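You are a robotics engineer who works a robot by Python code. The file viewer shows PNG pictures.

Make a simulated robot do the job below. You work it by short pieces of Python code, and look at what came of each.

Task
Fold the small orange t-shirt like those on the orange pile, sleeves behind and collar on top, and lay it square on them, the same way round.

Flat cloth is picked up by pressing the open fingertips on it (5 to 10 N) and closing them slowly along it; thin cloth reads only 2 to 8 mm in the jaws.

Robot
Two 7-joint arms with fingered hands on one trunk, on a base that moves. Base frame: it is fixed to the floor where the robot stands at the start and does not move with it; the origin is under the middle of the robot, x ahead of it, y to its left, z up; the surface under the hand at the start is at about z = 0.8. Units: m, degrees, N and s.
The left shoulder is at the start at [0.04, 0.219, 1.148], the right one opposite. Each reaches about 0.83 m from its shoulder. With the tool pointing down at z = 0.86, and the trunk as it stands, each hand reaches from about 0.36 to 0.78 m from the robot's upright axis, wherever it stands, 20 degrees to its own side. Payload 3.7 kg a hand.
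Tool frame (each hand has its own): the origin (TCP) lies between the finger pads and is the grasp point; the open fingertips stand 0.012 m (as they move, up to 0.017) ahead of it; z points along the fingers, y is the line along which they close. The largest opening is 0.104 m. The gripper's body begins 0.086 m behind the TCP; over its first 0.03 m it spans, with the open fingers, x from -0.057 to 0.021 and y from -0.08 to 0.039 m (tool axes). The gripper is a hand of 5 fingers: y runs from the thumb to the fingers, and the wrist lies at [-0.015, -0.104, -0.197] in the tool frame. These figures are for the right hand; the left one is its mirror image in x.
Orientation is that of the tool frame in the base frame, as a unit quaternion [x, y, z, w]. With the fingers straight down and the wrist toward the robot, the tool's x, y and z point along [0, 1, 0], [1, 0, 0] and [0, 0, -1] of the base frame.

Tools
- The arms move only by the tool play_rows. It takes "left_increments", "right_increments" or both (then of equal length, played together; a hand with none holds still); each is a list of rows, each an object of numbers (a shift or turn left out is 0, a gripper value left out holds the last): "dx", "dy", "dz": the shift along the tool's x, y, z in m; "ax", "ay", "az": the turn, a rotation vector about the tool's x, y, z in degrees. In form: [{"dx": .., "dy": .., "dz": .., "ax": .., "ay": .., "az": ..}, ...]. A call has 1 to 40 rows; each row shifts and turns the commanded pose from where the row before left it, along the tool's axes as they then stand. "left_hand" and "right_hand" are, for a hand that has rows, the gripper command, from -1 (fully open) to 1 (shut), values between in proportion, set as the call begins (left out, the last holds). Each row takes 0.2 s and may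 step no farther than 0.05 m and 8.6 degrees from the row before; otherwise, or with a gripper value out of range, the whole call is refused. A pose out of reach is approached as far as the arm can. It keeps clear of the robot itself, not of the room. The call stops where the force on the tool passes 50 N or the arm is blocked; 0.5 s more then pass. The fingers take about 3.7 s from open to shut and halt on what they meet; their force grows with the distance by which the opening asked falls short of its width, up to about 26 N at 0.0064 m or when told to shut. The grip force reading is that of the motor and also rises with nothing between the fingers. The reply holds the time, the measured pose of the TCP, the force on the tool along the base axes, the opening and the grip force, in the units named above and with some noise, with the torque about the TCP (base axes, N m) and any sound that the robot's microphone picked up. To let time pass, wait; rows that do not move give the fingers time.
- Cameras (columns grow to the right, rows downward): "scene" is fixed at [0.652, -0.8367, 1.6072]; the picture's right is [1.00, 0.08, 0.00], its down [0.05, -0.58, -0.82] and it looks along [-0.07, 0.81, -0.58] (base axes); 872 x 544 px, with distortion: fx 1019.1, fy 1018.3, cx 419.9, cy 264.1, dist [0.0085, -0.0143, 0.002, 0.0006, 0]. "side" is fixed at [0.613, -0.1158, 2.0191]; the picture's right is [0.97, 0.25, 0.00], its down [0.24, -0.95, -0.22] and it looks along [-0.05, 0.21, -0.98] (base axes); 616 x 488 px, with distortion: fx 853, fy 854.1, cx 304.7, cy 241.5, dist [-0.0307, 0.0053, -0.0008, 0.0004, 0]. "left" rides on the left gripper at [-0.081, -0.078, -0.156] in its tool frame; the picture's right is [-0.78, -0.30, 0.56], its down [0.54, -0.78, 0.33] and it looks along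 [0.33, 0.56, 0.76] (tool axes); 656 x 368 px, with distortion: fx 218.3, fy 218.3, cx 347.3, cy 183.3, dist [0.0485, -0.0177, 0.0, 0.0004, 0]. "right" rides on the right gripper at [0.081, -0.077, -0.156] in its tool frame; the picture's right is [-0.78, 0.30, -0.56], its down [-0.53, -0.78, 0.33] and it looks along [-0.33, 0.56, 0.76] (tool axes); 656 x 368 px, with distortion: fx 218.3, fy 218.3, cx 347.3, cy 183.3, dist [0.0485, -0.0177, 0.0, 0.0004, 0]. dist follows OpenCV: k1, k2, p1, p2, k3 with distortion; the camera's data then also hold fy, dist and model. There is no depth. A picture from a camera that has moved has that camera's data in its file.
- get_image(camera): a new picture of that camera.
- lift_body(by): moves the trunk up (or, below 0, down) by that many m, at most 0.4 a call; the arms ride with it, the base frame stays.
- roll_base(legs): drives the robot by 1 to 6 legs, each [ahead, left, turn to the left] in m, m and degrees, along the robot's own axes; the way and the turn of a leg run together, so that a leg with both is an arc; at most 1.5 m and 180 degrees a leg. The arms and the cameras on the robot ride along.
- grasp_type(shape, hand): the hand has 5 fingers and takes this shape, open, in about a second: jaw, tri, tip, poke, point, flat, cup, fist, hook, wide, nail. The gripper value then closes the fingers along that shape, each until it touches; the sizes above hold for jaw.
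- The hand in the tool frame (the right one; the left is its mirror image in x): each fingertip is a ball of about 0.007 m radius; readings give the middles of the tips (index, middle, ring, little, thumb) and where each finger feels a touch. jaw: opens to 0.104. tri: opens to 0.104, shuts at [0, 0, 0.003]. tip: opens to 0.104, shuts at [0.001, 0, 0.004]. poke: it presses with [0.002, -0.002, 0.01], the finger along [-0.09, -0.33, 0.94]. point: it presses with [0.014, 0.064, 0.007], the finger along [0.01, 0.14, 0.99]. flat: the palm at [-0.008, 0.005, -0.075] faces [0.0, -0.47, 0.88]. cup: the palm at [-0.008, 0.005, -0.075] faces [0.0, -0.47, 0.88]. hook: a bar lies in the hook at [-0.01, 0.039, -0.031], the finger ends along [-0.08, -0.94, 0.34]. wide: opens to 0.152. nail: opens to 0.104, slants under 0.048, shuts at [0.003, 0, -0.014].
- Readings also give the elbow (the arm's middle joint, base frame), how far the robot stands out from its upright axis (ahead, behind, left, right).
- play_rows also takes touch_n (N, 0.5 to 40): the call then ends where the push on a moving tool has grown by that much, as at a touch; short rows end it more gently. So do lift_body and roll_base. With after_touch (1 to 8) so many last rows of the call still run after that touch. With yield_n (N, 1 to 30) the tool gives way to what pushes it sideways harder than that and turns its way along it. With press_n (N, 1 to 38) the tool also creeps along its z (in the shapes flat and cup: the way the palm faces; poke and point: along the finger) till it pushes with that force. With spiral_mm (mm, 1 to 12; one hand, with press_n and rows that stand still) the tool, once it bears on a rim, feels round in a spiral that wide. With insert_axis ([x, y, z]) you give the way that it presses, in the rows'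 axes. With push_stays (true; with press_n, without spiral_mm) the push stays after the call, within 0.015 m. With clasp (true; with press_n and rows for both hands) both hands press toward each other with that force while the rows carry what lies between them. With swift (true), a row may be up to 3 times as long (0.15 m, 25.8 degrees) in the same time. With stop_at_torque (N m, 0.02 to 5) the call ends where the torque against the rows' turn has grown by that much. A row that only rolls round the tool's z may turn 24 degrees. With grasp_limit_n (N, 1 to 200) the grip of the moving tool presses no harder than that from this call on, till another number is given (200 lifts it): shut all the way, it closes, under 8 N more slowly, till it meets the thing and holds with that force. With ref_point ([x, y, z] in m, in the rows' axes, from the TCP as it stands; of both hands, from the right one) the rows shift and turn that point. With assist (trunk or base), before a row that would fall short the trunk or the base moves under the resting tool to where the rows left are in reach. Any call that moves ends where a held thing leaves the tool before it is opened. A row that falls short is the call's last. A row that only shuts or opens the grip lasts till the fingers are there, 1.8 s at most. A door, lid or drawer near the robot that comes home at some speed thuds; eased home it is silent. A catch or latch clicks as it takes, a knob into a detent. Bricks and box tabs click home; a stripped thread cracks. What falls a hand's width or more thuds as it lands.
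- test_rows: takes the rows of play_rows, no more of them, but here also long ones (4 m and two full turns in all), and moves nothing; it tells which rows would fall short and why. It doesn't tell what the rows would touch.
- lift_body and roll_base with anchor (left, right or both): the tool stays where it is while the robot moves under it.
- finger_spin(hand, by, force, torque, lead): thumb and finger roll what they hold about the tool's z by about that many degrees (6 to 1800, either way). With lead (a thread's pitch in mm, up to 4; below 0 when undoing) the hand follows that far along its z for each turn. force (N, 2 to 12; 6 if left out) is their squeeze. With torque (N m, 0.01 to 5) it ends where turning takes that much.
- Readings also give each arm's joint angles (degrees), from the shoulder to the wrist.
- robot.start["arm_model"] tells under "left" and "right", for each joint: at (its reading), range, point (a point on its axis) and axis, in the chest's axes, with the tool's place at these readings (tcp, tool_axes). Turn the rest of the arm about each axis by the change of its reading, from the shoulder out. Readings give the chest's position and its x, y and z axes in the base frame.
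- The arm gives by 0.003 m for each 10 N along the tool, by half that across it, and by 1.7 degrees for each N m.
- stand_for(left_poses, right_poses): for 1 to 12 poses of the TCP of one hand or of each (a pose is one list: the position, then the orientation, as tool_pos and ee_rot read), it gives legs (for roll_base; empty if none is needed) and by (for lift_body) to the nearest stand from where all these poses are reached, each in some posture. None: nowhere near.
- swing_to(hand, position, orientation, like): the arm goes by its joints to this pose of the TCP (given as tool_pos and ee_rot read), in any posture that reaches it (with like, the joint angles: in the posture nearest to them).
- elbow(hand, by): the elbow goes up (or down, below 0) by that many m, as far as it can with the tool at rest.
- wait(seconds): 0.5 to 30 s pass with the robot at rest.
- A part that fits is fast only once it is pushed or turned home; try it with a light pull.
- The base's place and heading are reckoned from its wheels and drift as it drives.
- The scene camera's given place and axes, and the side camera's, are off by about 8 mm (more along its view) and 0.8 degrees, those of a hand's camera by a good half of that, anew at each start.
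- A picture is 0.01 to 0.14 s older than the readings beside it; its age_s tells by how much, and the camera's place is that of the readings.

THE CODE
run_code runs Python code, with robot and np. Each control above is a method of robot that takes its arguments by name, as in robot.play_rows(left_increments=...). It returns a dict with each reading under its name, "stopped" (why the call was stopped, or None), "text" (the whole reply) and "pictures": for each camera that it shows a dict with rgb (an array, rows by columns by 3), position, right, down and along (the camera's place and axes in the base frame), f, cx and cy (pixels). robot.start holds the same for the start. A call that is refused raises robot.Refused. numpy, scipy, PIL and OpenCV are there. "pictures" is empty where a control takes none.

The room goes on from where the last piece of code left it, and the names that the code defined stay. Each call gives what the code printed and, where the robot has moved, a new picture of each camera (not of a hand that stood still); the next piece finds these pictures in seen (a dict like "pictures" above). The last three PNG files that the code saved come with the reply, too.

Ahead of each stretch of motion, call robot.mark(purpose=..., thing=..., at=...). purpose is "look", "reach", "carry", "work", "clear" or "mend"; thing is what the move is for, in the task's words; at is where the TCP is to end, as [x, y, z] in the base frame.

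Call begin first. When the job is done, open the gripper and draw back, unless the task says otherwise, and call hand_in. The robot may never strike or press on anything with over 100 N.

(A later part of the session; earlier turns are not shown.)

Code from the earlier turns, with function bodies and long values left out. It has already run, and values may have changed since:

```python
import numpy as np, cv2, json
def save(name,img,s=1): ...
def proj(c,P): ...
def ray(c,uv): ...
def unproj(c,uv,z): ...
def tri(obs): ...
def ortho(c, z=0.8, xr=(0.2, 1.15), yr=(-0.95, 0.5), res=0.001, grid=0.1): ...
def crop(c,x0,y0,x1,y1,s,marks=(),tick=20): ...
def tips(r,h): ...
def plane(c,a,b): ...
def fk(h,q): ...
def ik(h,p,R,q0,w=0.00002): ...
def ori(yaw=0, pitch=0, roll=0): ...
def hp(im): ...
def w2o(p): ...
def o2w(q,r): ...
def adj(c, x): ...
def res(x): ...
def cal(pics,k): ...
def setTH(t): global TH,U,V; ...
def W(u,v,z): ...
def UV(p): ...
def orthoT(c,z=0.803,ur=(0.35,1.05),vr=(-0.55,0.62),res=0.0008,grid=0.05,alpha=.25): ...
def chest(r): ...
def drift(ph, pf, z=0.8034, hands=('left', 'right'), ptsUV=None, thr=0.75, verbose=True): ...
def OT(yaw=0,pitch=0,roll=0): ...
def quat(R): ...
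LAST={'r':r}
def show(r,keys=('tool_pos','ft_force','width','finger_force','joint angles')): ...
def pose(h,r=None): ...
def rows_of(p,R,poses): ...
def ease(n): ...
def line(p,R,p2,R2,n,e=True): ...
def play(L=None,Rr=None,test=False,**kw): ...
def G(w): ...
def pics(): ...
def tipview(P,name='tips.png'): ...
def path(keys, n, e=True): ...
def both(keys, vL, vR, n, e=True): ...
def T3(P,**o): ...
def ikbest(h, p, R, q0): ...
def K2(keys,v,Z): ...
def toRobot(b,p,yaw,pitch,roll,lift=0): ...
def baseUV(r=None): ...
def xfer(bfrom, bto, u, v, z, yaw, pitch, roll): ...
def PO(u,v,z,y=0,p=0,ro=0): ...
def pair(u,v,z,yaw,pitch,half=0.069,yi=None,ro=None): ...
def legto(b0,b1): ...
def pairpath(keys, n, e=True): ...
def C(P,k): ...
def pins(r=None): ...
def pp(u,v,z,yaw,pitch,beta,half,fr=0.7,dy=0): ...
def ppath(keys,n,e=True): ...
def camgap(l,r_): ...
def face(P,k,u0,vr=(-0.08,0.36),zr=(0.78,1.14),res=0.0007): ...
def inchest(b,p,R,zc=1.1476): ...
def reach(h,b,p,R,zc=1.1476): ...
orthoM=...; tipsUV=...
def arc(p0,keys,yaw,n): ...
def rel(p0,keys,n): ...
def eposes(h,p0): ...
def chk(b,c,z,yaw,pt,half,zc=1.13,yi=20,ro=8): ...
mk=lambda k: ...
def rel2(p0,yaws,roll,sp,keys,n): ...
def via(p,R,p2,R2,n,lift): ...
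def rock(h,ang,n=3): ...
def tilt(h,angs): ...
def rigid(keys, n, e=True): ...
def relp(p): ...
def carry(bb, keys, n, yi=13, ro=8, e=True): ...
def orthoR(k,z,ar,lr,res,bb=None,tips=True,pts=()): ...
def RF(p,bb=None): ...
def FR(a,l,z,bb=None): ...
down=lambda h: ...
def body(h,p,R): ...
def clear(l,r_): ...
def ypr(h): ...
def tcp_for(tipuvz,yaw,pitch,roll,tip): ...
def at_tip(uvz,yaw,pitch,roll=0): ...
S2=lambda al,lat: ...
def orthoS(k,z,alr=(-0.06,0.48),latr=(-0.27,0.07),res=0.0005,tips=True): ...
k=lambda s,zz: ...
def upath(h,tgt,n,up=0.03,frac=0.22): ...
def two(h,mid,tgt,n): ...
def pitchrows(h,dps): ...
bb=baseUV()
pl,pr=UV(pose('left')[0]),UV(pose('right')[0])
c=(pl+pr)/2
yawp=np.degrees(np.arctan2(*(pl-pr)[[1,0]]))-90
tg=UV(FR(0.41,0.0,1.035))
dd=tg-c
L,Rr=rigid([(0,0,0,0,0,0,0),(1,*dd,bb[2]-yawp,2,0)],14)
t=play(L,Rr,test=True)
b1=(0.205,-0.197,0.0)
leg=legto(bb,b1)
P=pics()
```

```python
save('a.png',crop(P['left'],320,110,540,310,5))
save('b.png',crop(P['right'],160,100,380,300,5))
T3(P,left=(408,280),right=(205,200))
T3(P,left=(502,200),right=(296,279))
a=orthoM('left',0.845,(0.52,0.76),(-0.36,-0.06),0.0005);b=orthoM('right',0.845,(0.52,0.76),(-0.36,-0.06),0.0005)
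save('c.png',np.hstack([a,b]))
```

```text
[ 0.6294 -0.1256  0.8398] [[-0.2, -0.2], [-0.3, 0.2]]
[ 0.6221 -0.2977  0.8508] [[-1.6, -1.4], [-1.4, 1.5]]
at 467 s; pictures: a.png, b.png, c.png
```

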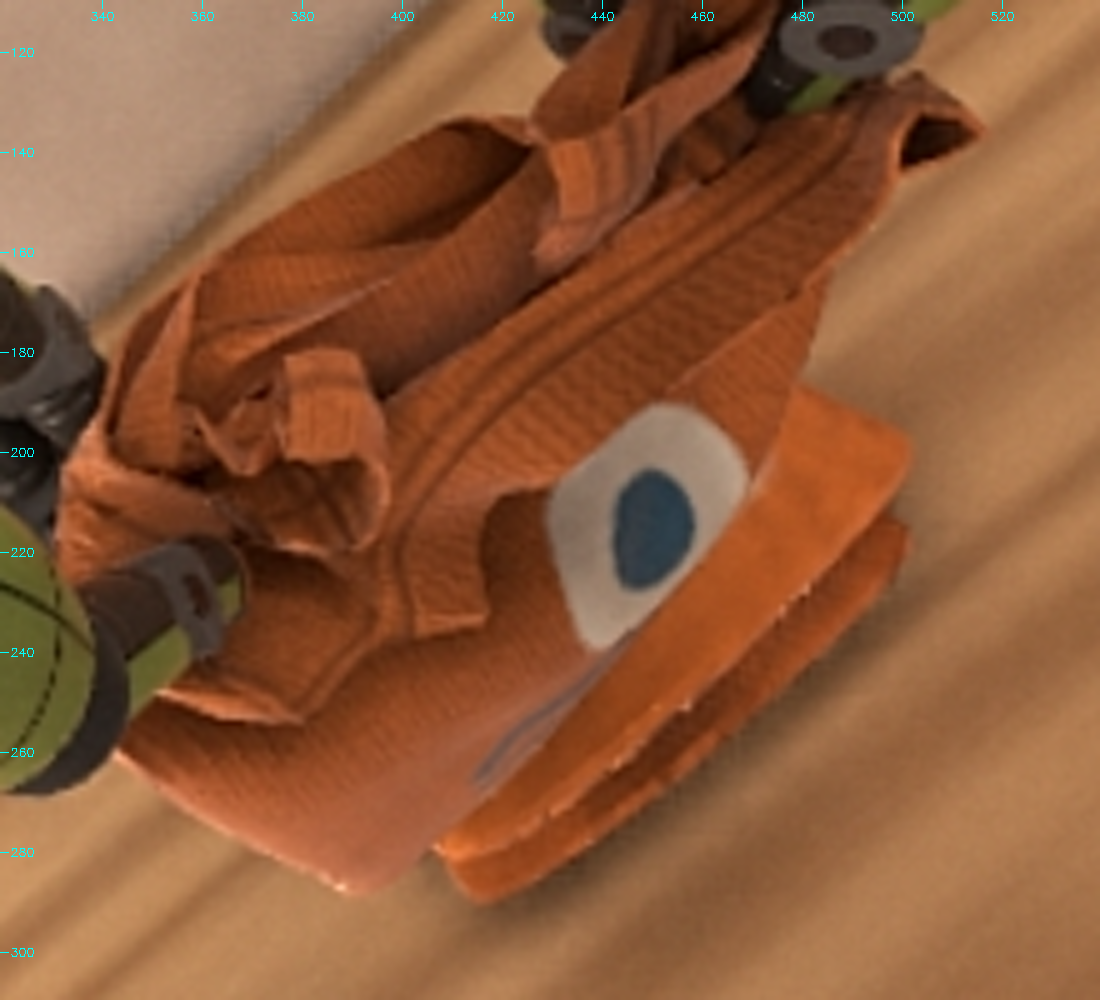

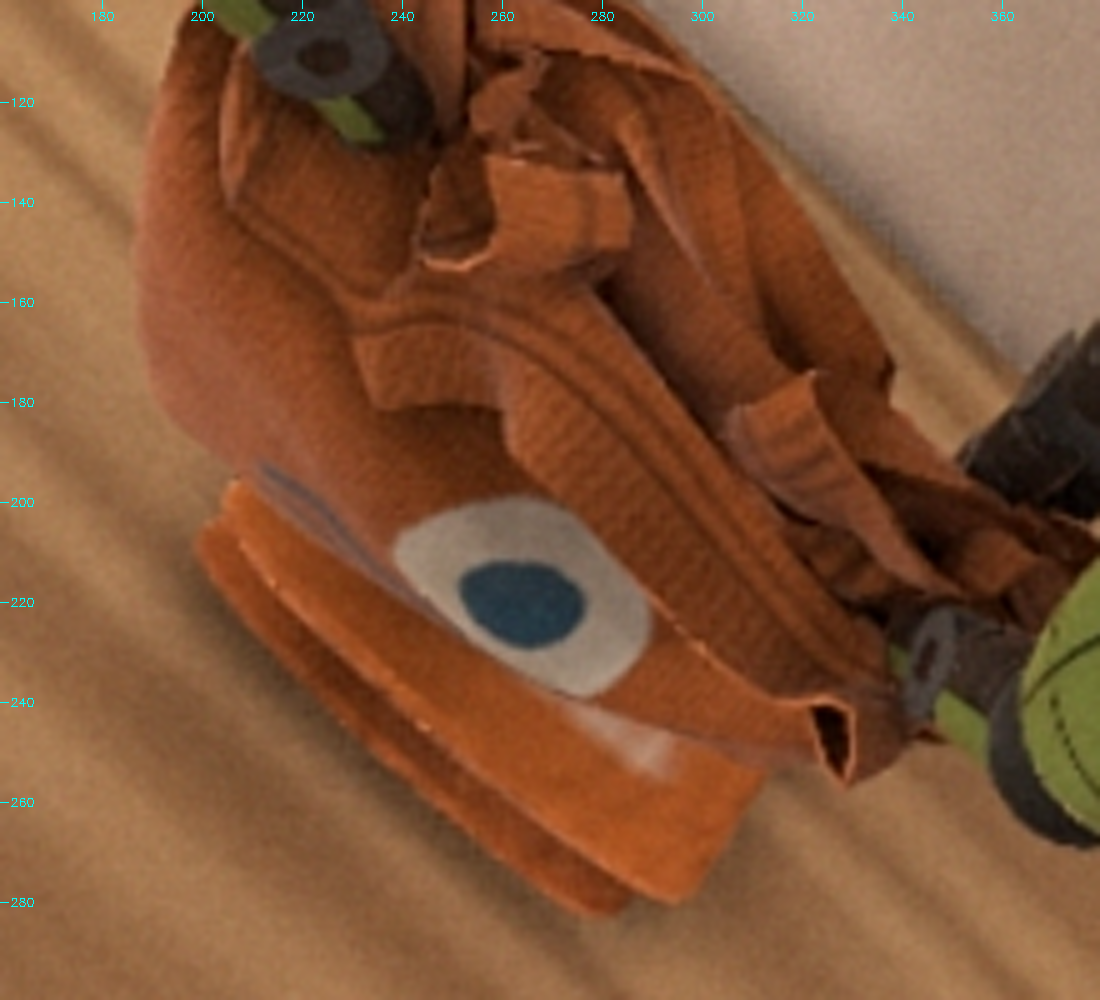

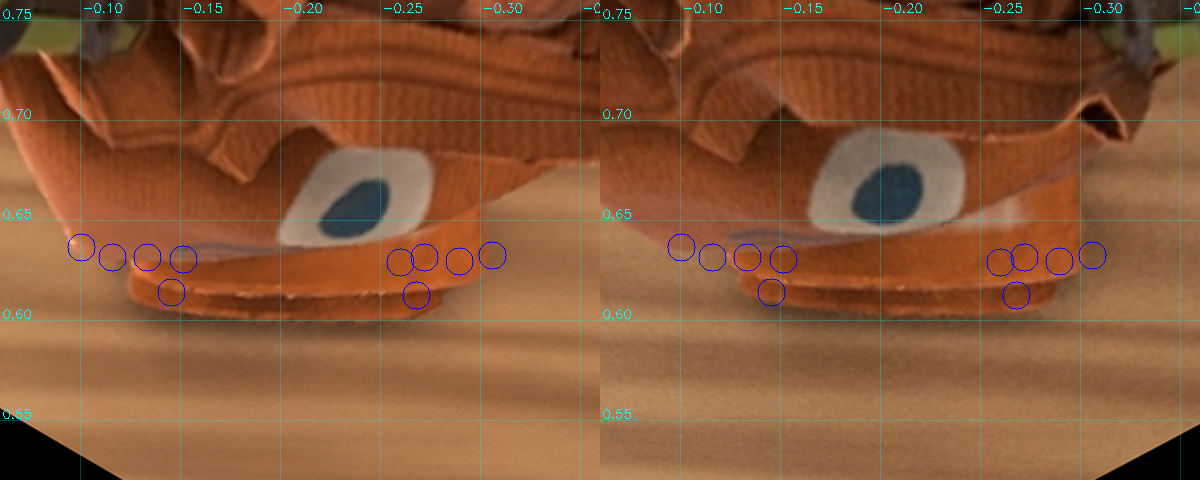

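```python
L,Rr=rigid([(0,0,0,0,0,0,0),(1,-0.004,-0.007,-0.045,0,0,0),(1.9,0.036,-0.008,-0.076,-0.5,-2,0),(2.8,0.078,-0.008,-0.112,-0.8,-4,0)],16)
t=play(L,Rr,test=True)
if 'every row is in reach' in t['text']:
    robot.mark(purpose='carry',thing='small orange t-shirt onto the orange pile',at=list(map(float,L[-1][0])))
    r=play(L,Rr)
    P=pics()
    a=orthoM('left',0.845,(0.56,0.86),(-0.36,-0.06),0.0005);b=orthoM('right',0.845,(0.56,0.86),(-0.36,-0.06),0.0005)
    save('c.png',np.hstack([a,b]))
    save('a.png',P['left']['rgb'],2);save('b.png',P['right']['rgb'],2)
```

```text
every row is in reach
left fingertips at the last pose, as now bent (base frame): [[0.641, -0.344, 0.919], [0.646, -0.327, 0.919], [0.651, -0.311, 0.918], [0.661, -0.297, 0.93], [0.626, -0.334, 0.921]]
right fingertips at the last pose, as now bent (base frame): [[0.609, -0.449, 0.921], [0.608, -0.46, 0.919], [0.6, -0.477, 0.92], [0.599, -0.494, 0.932], [0.59, -0.451, 0.922]]
t 470.3 stopped None
left uvz [ 0.6977 -0.151   0.9215] ypr [-19.    6.7  -6.7] F [-0.6  0.   0.1] w 0.0032 gf 26.0 q [72, 40, -74, 118, 46, -72, 62]
right uvz [ 0.6936 -0.2741  0.9233] ypr [14.4  5.9  6.2] F [0.5 0.4 1. ] w 0.0055 gf 26.5 q [59, 35, -57, 119, 41, -83, 55]
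at 470 s; pictures: scene, right, left, side, c.png, a.png, b.png
```

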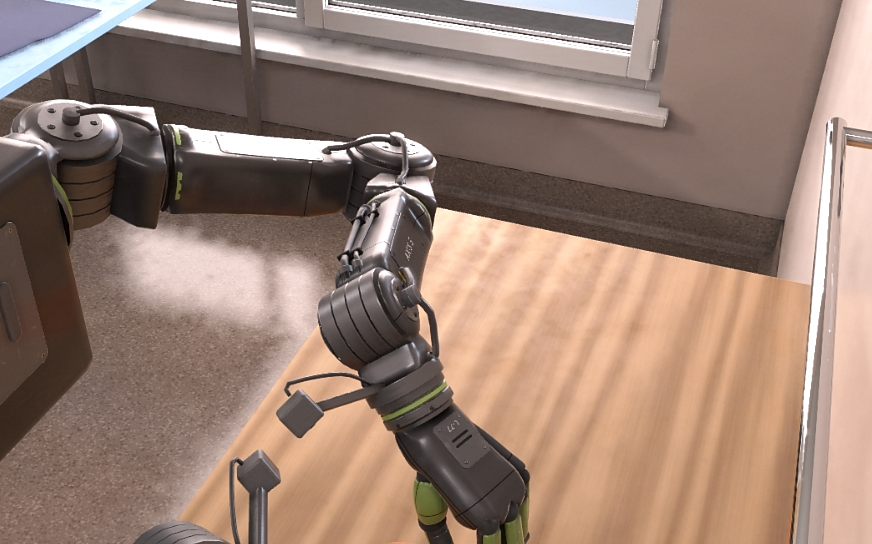

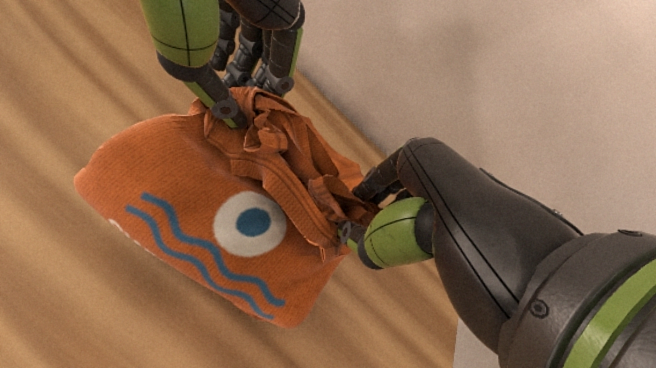

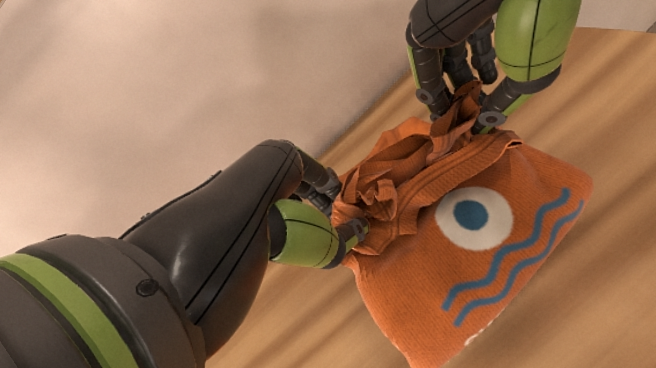

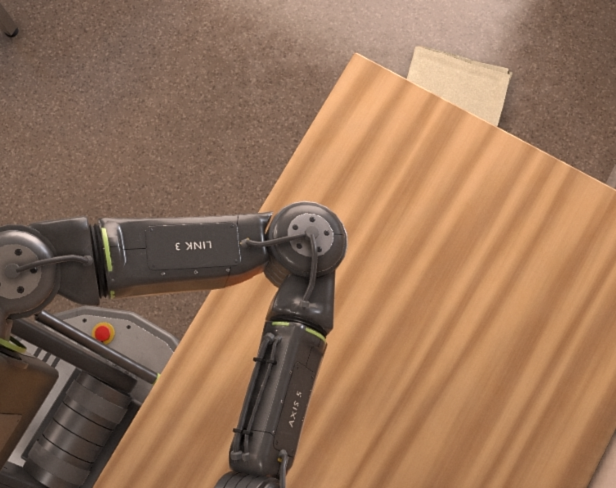

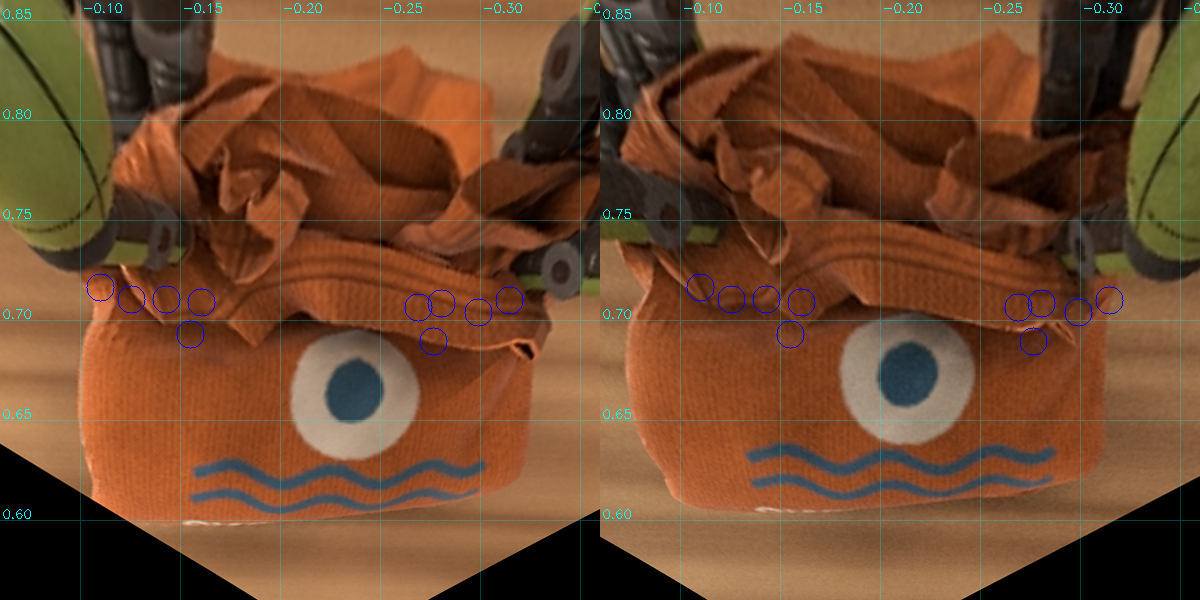

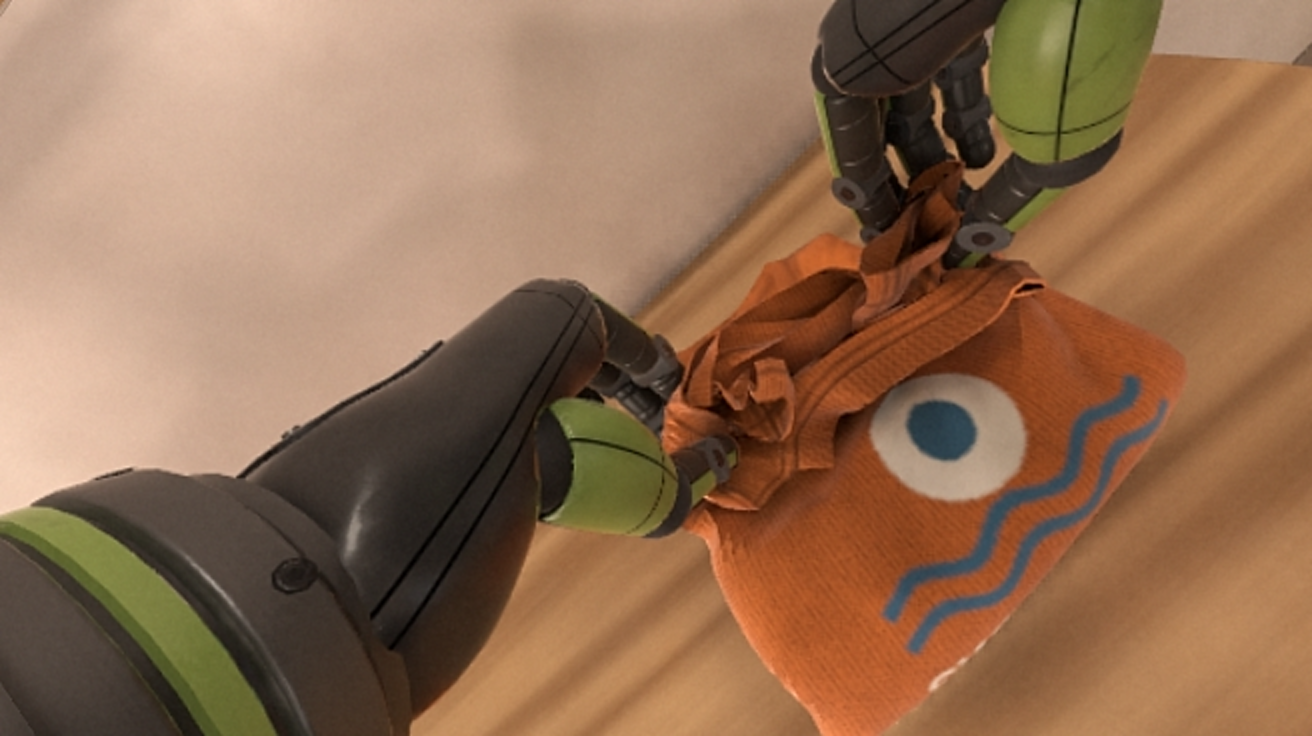

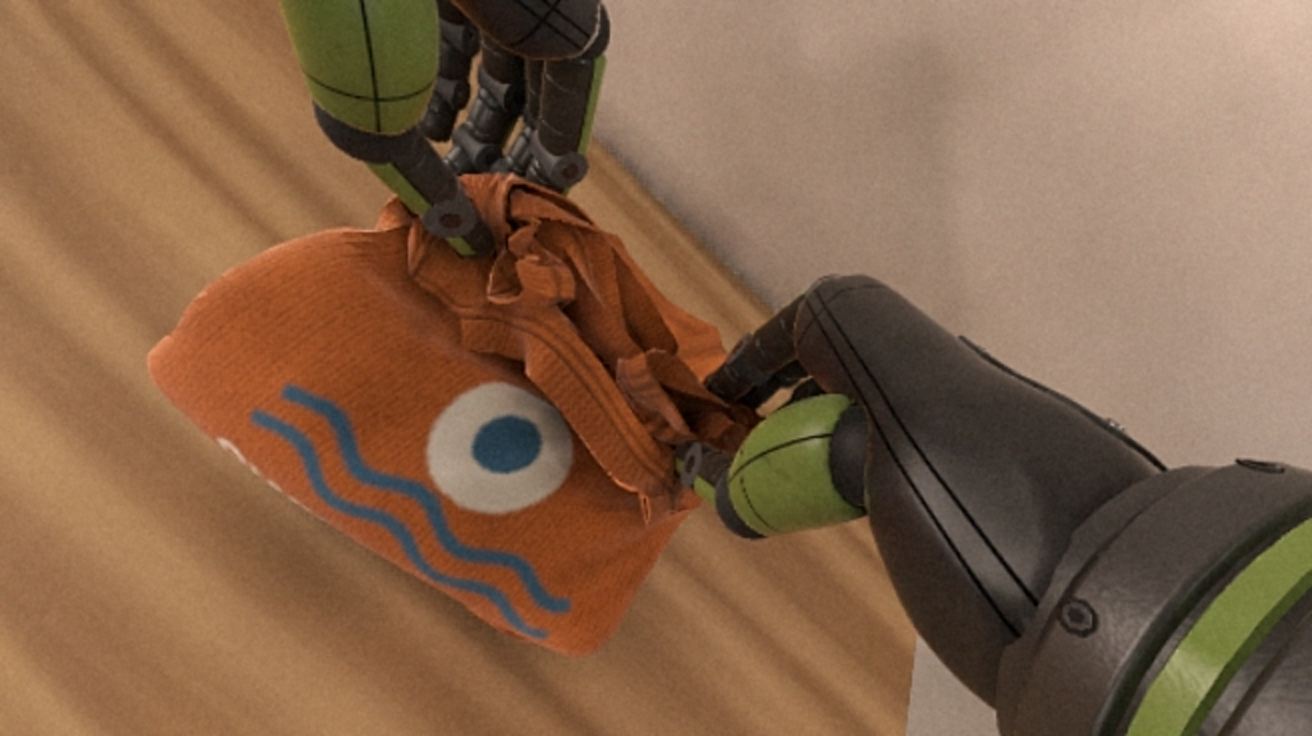

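```python
print('logo');T3(P,left=(471,215),right=(253.5,222))
print('wave1 L');T3(P,left=(445,309),right=(143,195))
print('wave1 R');T3(P,left=(566.5,189),right=(284,303))
print('wave2 L');T3(P,left=(456.5,325),right=(126,207.5))
print('wave2 R');T3(P,left=(582,200),right=(272.5,317))
print('text L');T3(P,left=(465,345),right=(110,219))
for z in (0.865,0.88):
    a=orthoM('left',z,(0.56,0.86),(-0.36,-0.06),0.0005);b=orthoM('right',z,(0.56,0.86),(-0.36,-0.06),0.0005)
    save('c%d.png'%(z*1000),np.hstack([a,b]))
for k in ('left','right'): print(k,UV(np.array(P[k]['position'])))
```

```text
logo
[ 0.6445 -0.2202  0.9121] [[-3.8, -3.7], [-4.0, 3.3]]
wave1 L
[ 0.6161 -0.1639  0.911 ] [[-3.9, -5.2], [-6.1, 3.3]]
wave1 R
[ 0.622  -0.2758  0.8934] [[-4.8, -3.2], [-3.3, 3.9]]
wave2 L
[ 0.6074 -0.1622  0.904 ] [[-3.7, -4.9], [-5.8, 3.1]]
wave2 R
[ 0.6125 -0.2758  0.8885] [[-4.5, -2.8], [-3.0, 3.6]]
text L
[ 0.5995 -0.1568  0.8892] [[-4.0, -5.6], [-6.5, 3.3]]
left [ 0.58676053 -0.17931674  1.0747    ]
right [ 0.58695639 -0.23540427  1.0769    ]
at 470 s; pictures: c865.png, c880.png
```

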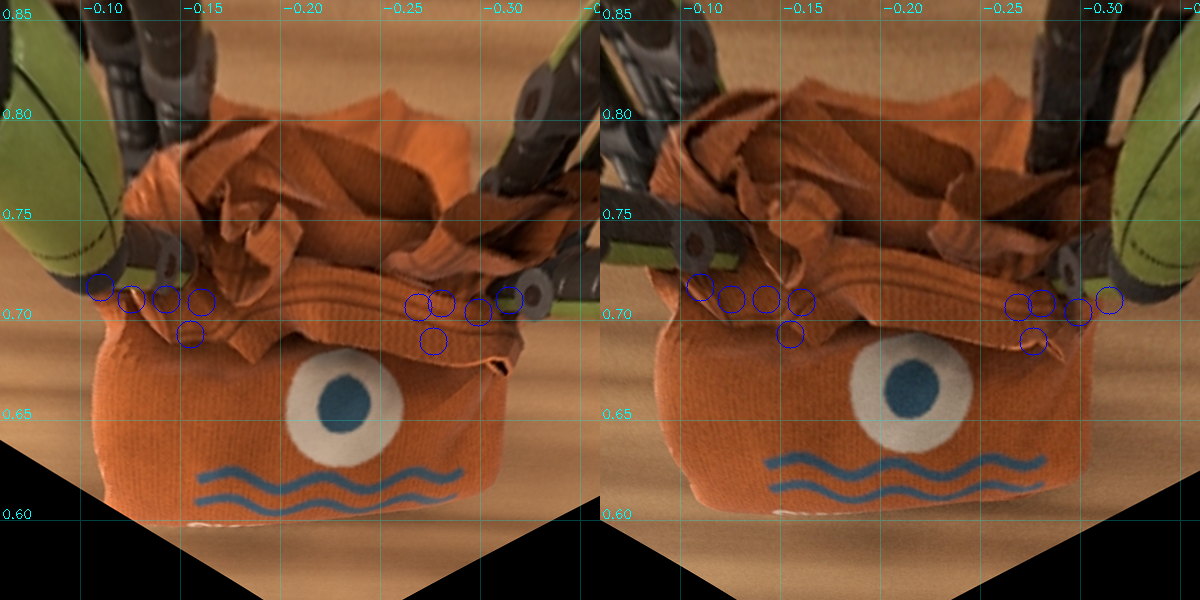

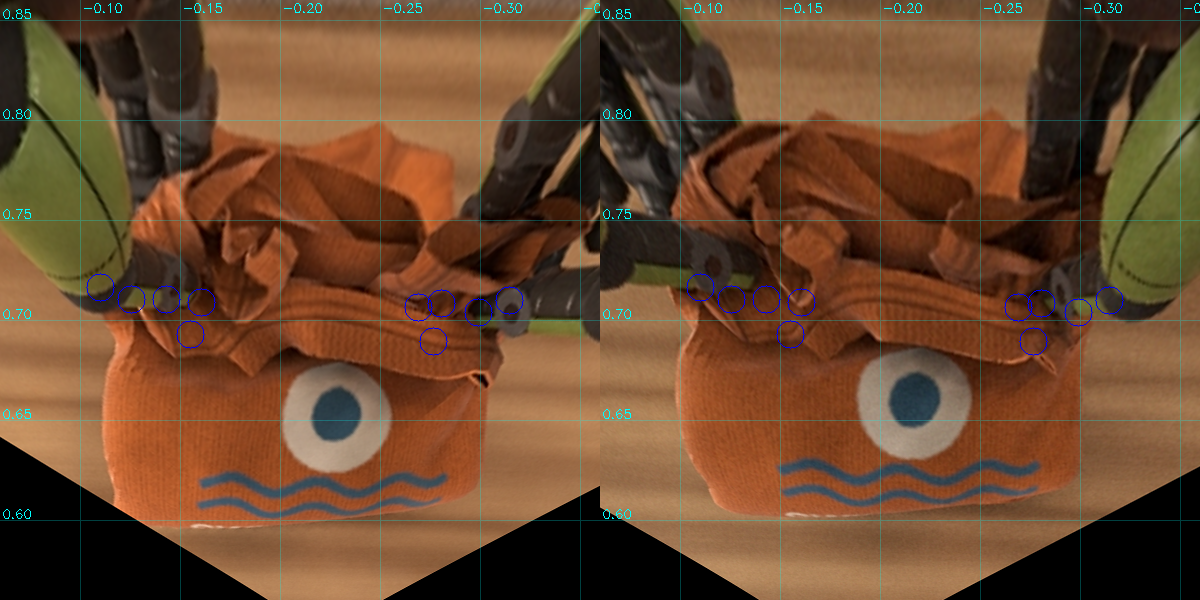

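```python
L,Rr=rigid([(0,0,0,0,0,0,0),(1,0.028,-0.001,-0.016,-1.2,-1,0),(2,0.052,-0.002,-0.036,-2.0,-2,0)],9)
t=play(L,Rr,test=True)
def look2(z=0.87,ur=(0.57,0.89),vr=(-0.36,-0.06),name='c.png',res=0.0005):
    a=orthoM('left',z,ur,vr,res);b=orthoM('right',z,ur,vr,res)
    save(name,np.hstack([a,b]))
if 'every row is in reach' in t['text']:
    robot.mark(purpose='carry',thing='small orange t-shirt onto the orange pile',at=list(map(float,L[-1][0])))
    r=play(L,Rr)
    P=pics()
    look2()
    save('a.png',P['left']['rgb'],2);save('b.png',P['right']['rgb'],2)
```

```text
every row is in reach
left fingertips at the last pose, as now bent (base frame): [[0.692, -0.361, 0.883], [0.697, -0.344, 0.882], [0.703, -0.328, 0.882], [0.714, -0.315, 0.893], [0.677, -0.351, 0.885]]
right fingertips at the last pose, as now bent (base frame): [[0.656, -0.464, 0.885], [0.655, -0.476, 0.882], [0.646, -0.492, 0.884], [0.646, -0.509, 0.895], [0.638, -0.466, 0.886]]
t 473.1 stopped None
left uvz [ 0.7519 -0.1521  0.8859] ypr [-20.9   4.5  -7.1] F [-1.3 -1.3  1.5] w 0.0032 gf 25.9 q [70, 35, -75, 102, 49, -63, 51]
right uvz [ 0.743  -0.2763  0.8895] ypr [12.3  4.4  6.8] F [-0.3  1.2  3.8] w 0.0055 gf 25.8 q [59, 32, -60, 106, 40, -76, 50]
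at 473 s; pictures: scene, right, left, side, c.png, a.png, b.png
```

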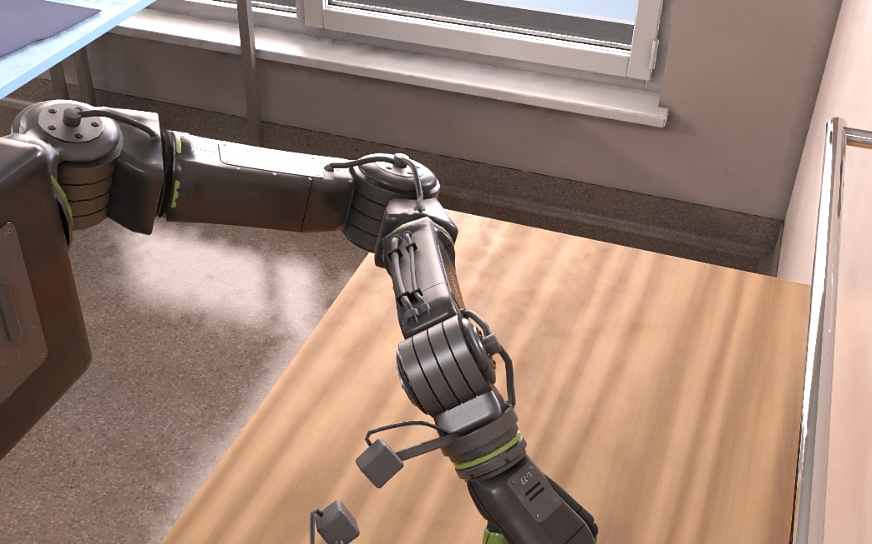

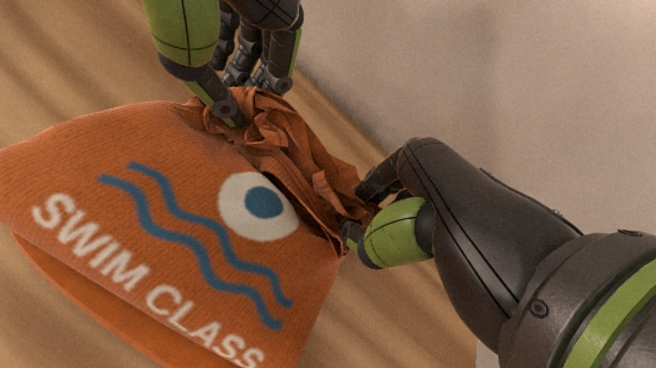

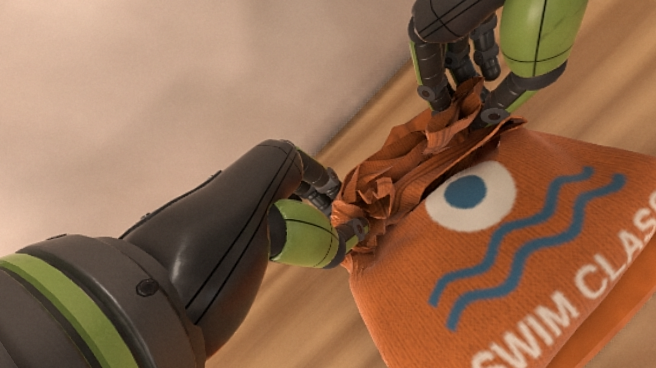

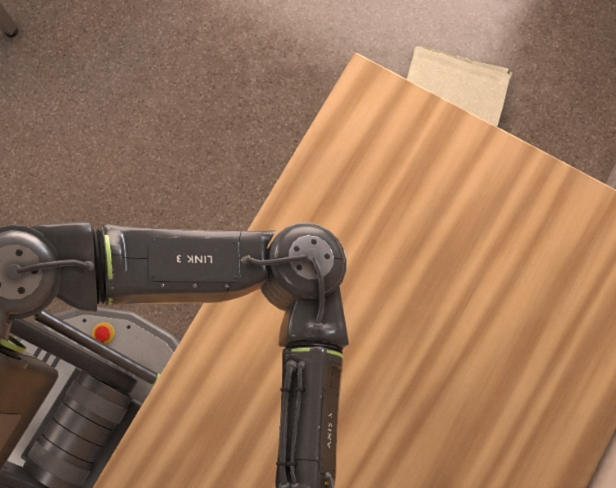

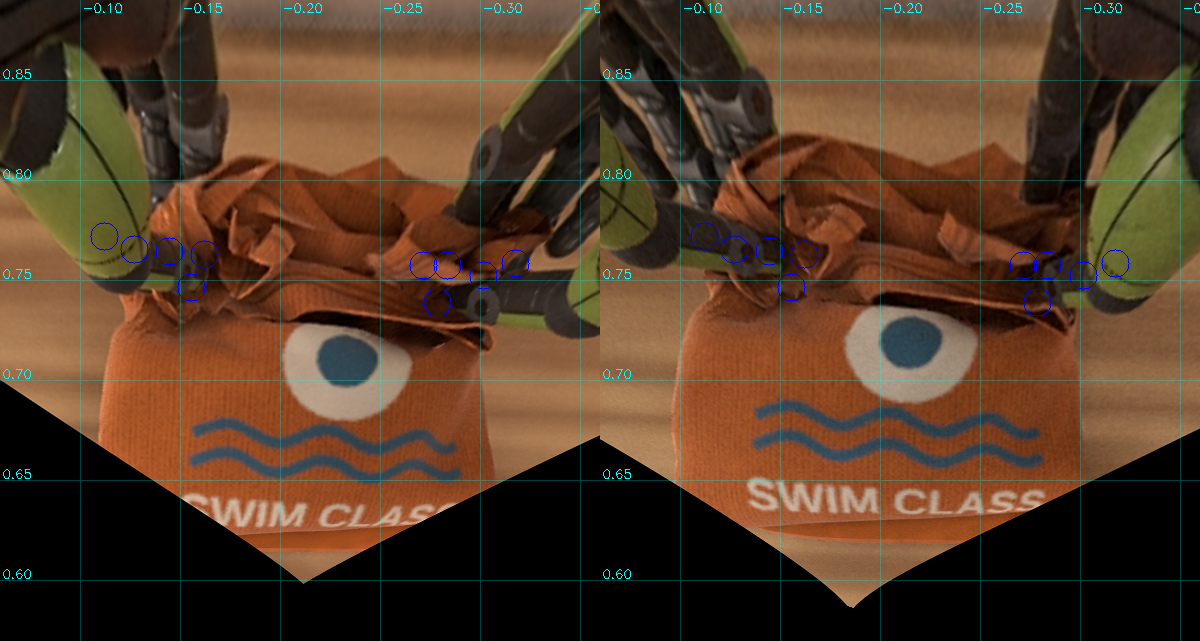

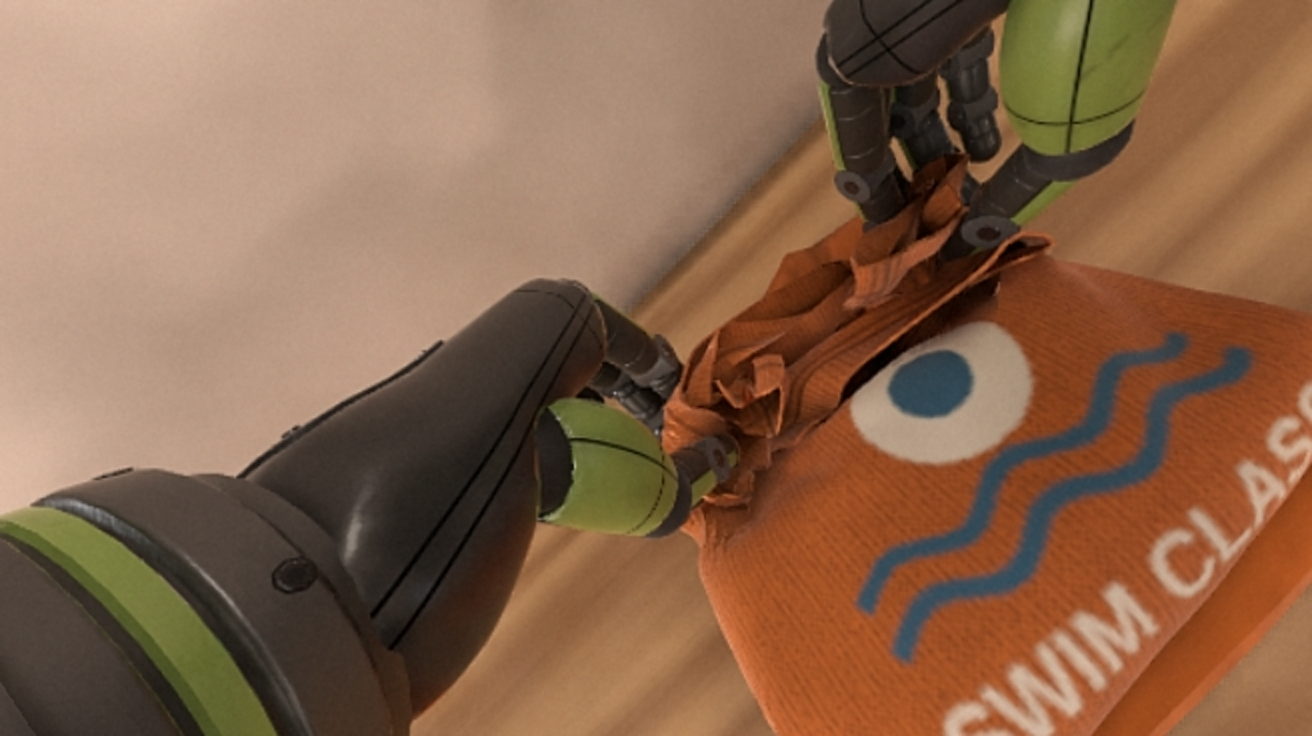

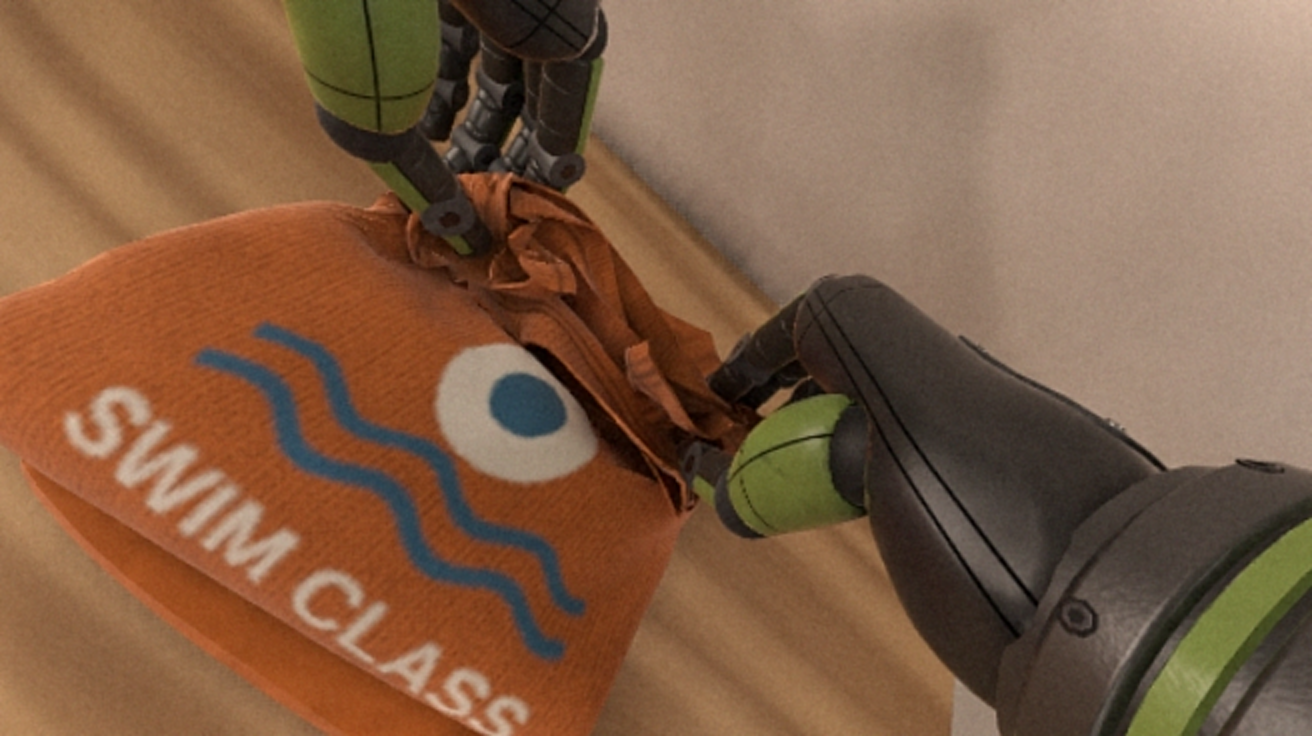

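```python
print('logo');T3(P,left=(465.5,191.5),right=(263.5,202))
print('wave1 L');T3(P,left=(433,305),right=(128,164))
print('wave1 R');T3(P,left=(591,169),right=(291,304))
print('wave2 L');T3(P,left=(450.5,329),right=(99,178))
print('wave2 R');T3(P,left=(622,177),right=(280,326))
look2(0.89,name='c.png');look2(0.845,name='d.png')
a=crop(P['left'],310,50,550,290,3);b=crop(P['right'],160,60,400,300,3)
save('a.png',np.hstack([a,b]))
for h in ('left','right'): print(tipsUV(h).round(3))
print(LAST['r']['text'])
```

```text
logo
[ 0.6967 -0.2198  0.9139] [[-4.1, -4.1], [-4.4, 3.5]]
wave1 L
[ 0.6697 -0.1625  0.9141] [[-4.3, -6.1], [-7.4, 3.2]]
wave1 R
[ 0.6664 -0.2721  0.8943] [[-7.0, -4.6], [-4.9, 5.3]]
wave2 L
[ 0.6587 -0.161   0.9124] [[-4.4, -6.4], [-7.8, 3.2]]
wave2 R
[ 0.655  -0.2734  0.8948] [[-7.5, -4.5], [-4.9, 5.7]]
[[ 0.763 -0.162  0.883]
 [ 0.764 -0.145  0.882]
 [ 0.765 -0.127  0.882]
 [ 0.772 -0.112  0.893]
 [ 0.746 -0.156  0.884]]
[[ 0.757 -0.272  0.887]
 [ 0.757 -0.284  0.885]
 [ 0.752 -0.302  0.886]
 [ 0.758 -0.318  0.897]
 [ 0.739 -0.279  0.887]]
clock: 473.1
left_tool_pos: [0.6839, -0.3475, 0.8859]
left_ee_rot: [0.891, 0.447, -0.037, 0.063]
left_ft_force: [-1.6, -0.9, 1.5]
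left_moment: [0.01, 0.01, 0.0]
left_width: 0.0032
left_finger_force: 25.9
left_shape: jaw
left_fingertips: [[-0.0051, 0.0134, 0.0046], [0.0119, 0.0086, 0.0036], [0.0283, 0.0032, 0.001], [0.0434, 0.0049, -0.0119], [-0.0053, -0.0038, 0.002]]
left_joint angles: [70.5, 35.2, -74.6, 102.1, 49.3, -63.2, 50.9]
left_elbow: [0.5421, 0.039, 1.042]
right_tool_pos: [0.6421, -0.4648, 0.8895]
right_ee_rot: [0.723, 0.687, 0.069, -0.013]
right_ft_force: [0.0, 1.2, 3.8]
right_moment: [0.02, 0.16, 0.03]
right_width: 0.0055
right_finger_force: 25.8
right_shape: jaw
right_fingertips: [[0.0008, 0.0145, 0.0037], [-0.0108, 0.0122, 0.0047], [-0.0271, 0.0034, 0.0009], [-0.0425, 0.0064, -0.0117], [-0.0019, -0.005, 0.0016]]
right_joint angles: [59.0, 32.3, -59.5, 105.7, 40.4, -75.7, 50.5]
right_elbow: [0.3121, -0.686, 0.9929]
left joints allow a turn about the tool's z of: [140.0, -160.0]
right joints allow a turn about the tool's z of: [140.0, -180.0]
trunk travel left (down, up): [-0.365, 0.107]
robot x, y, heading: [0.1486, -0.2509, -16.5]
stands out: [0.6, 0.37, 0.46, 0.45]
chest position: [0.1493, -0.2473, 1.1265]
chest axes: [[0.9585, -0.2851, -0.0017], [0.2851, 0.9585, 0.0], [0.0017, -0.0004, 1.0]]
at 473 s; pictures: c.png, d.png, a.png
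```

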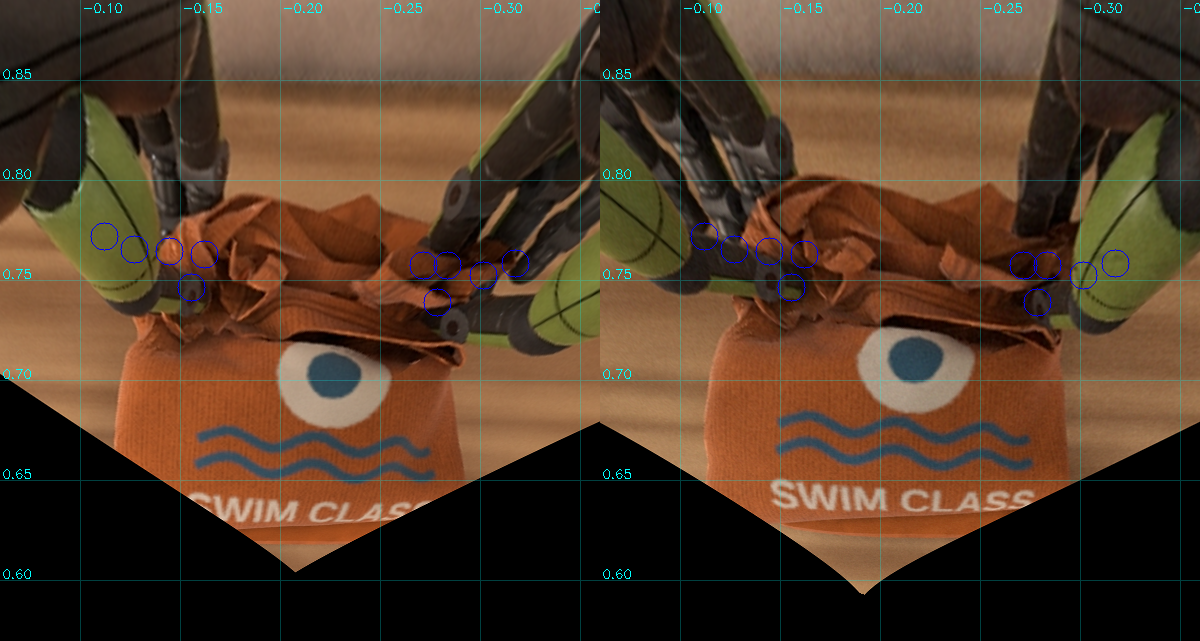

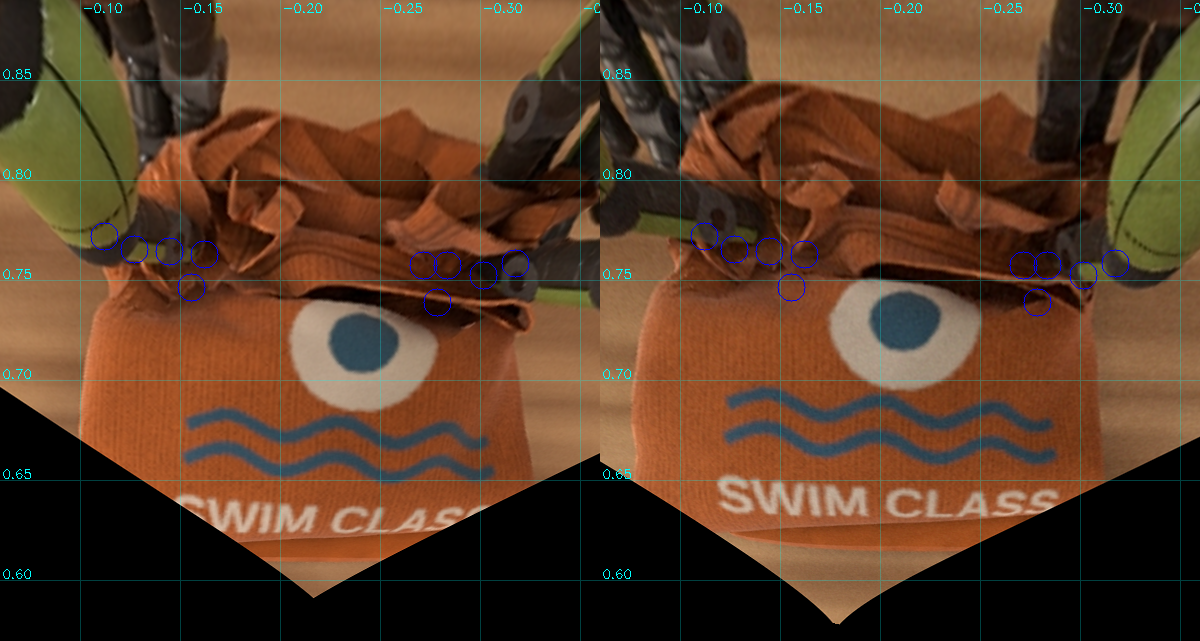

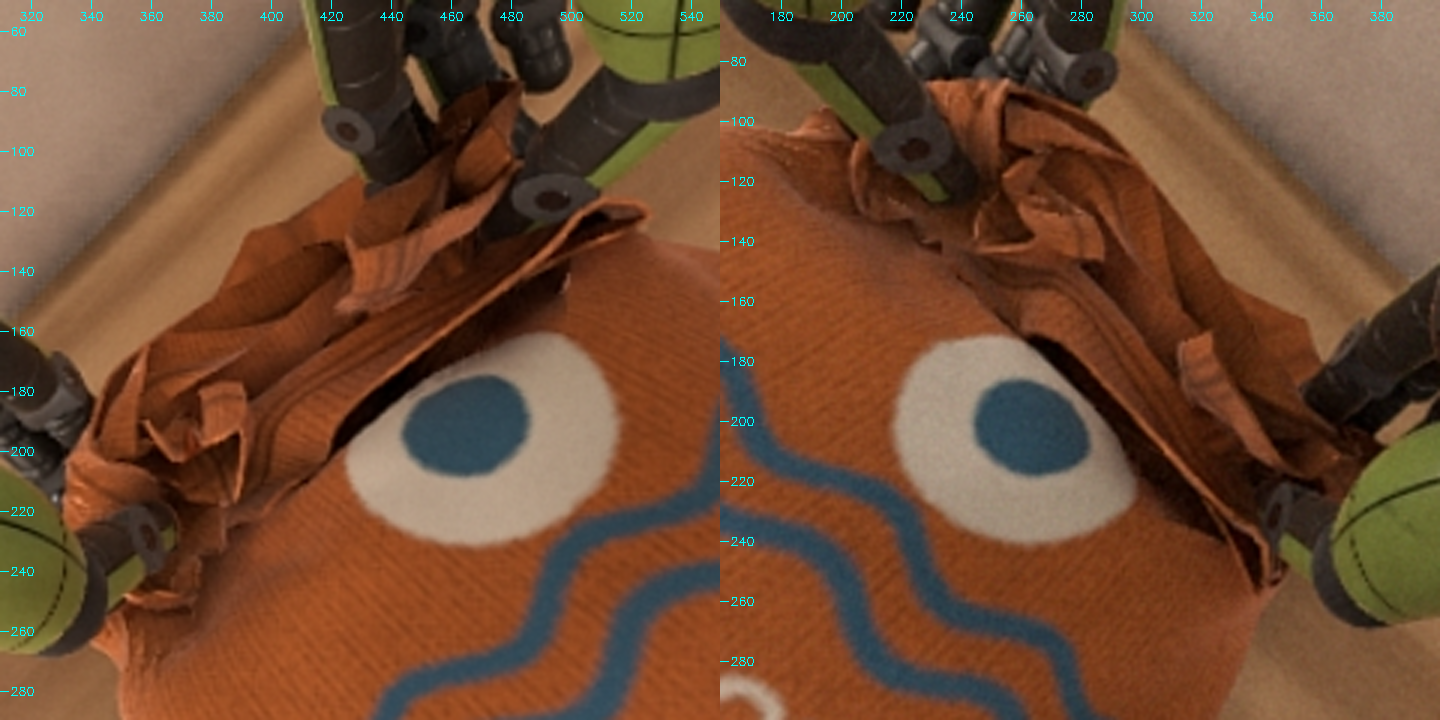

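```python
L,Rr=rigid([(0,0,0,0,0,0,0),(1,0.012,0,0.003,0,0,0),(2,0.018,0,0.022,0.5,1,0),(3,0.008,0,0.048,1.5,2,0)],15,e=False)
t=play(L,Rr,test=True)
if 'every row is in reach' in t['text']:
    robot.mark(purpose='clear',thing='small orange t-shirt',at=list(map(float,L[-1][0])))
    r=play(L,Rr,left_hand=G(0.085),right_hand=G(0.085))
    P=pics()
    look2(0.875)
    save('a.png',P['left']['rgb'],2);save('b.png',P['right']['rgb'],2)
```

```text
every row is in reach
left fingertips at the last pose, as now bent (base frame): [[0.699, -0.363, 0.931], [0.704, -0.345, 0.93], [0.709, -0.329, 0.93], [0.719, -0.316, 0.941], [0.683, -0.353, 0.933]]
right fingertips at the last pose, as now bent (base frame): [[0.667, -0.466, 0.933], [0.665, -0.478, 0.931], [0.656, -0.494, 0.932], [0.656, -0.511, 0.944], [0.647, -0.469, 0.934]]
t 477.1 stopped None
left uvz [ 0.7582 -0.1528  0.934 ] ypr [-19.9   6.5  -6.6] F [-0.2 -0.3  0.5] w 0.0834 gf 0.1 q [75, 35, -73, 104, 52, -67, 52]
right uvz [ 0.7526 -0.2763  0.9354] ypr [13.8  5.9  5.9] F [ 0.7 -0.1  0.6] w 0.0842 gf 0.1 q [64, 32, -57, 106, 44, -79, 48]
at 477 s; pictures: scene, right, left, side, c.png, a.png, b.png
```

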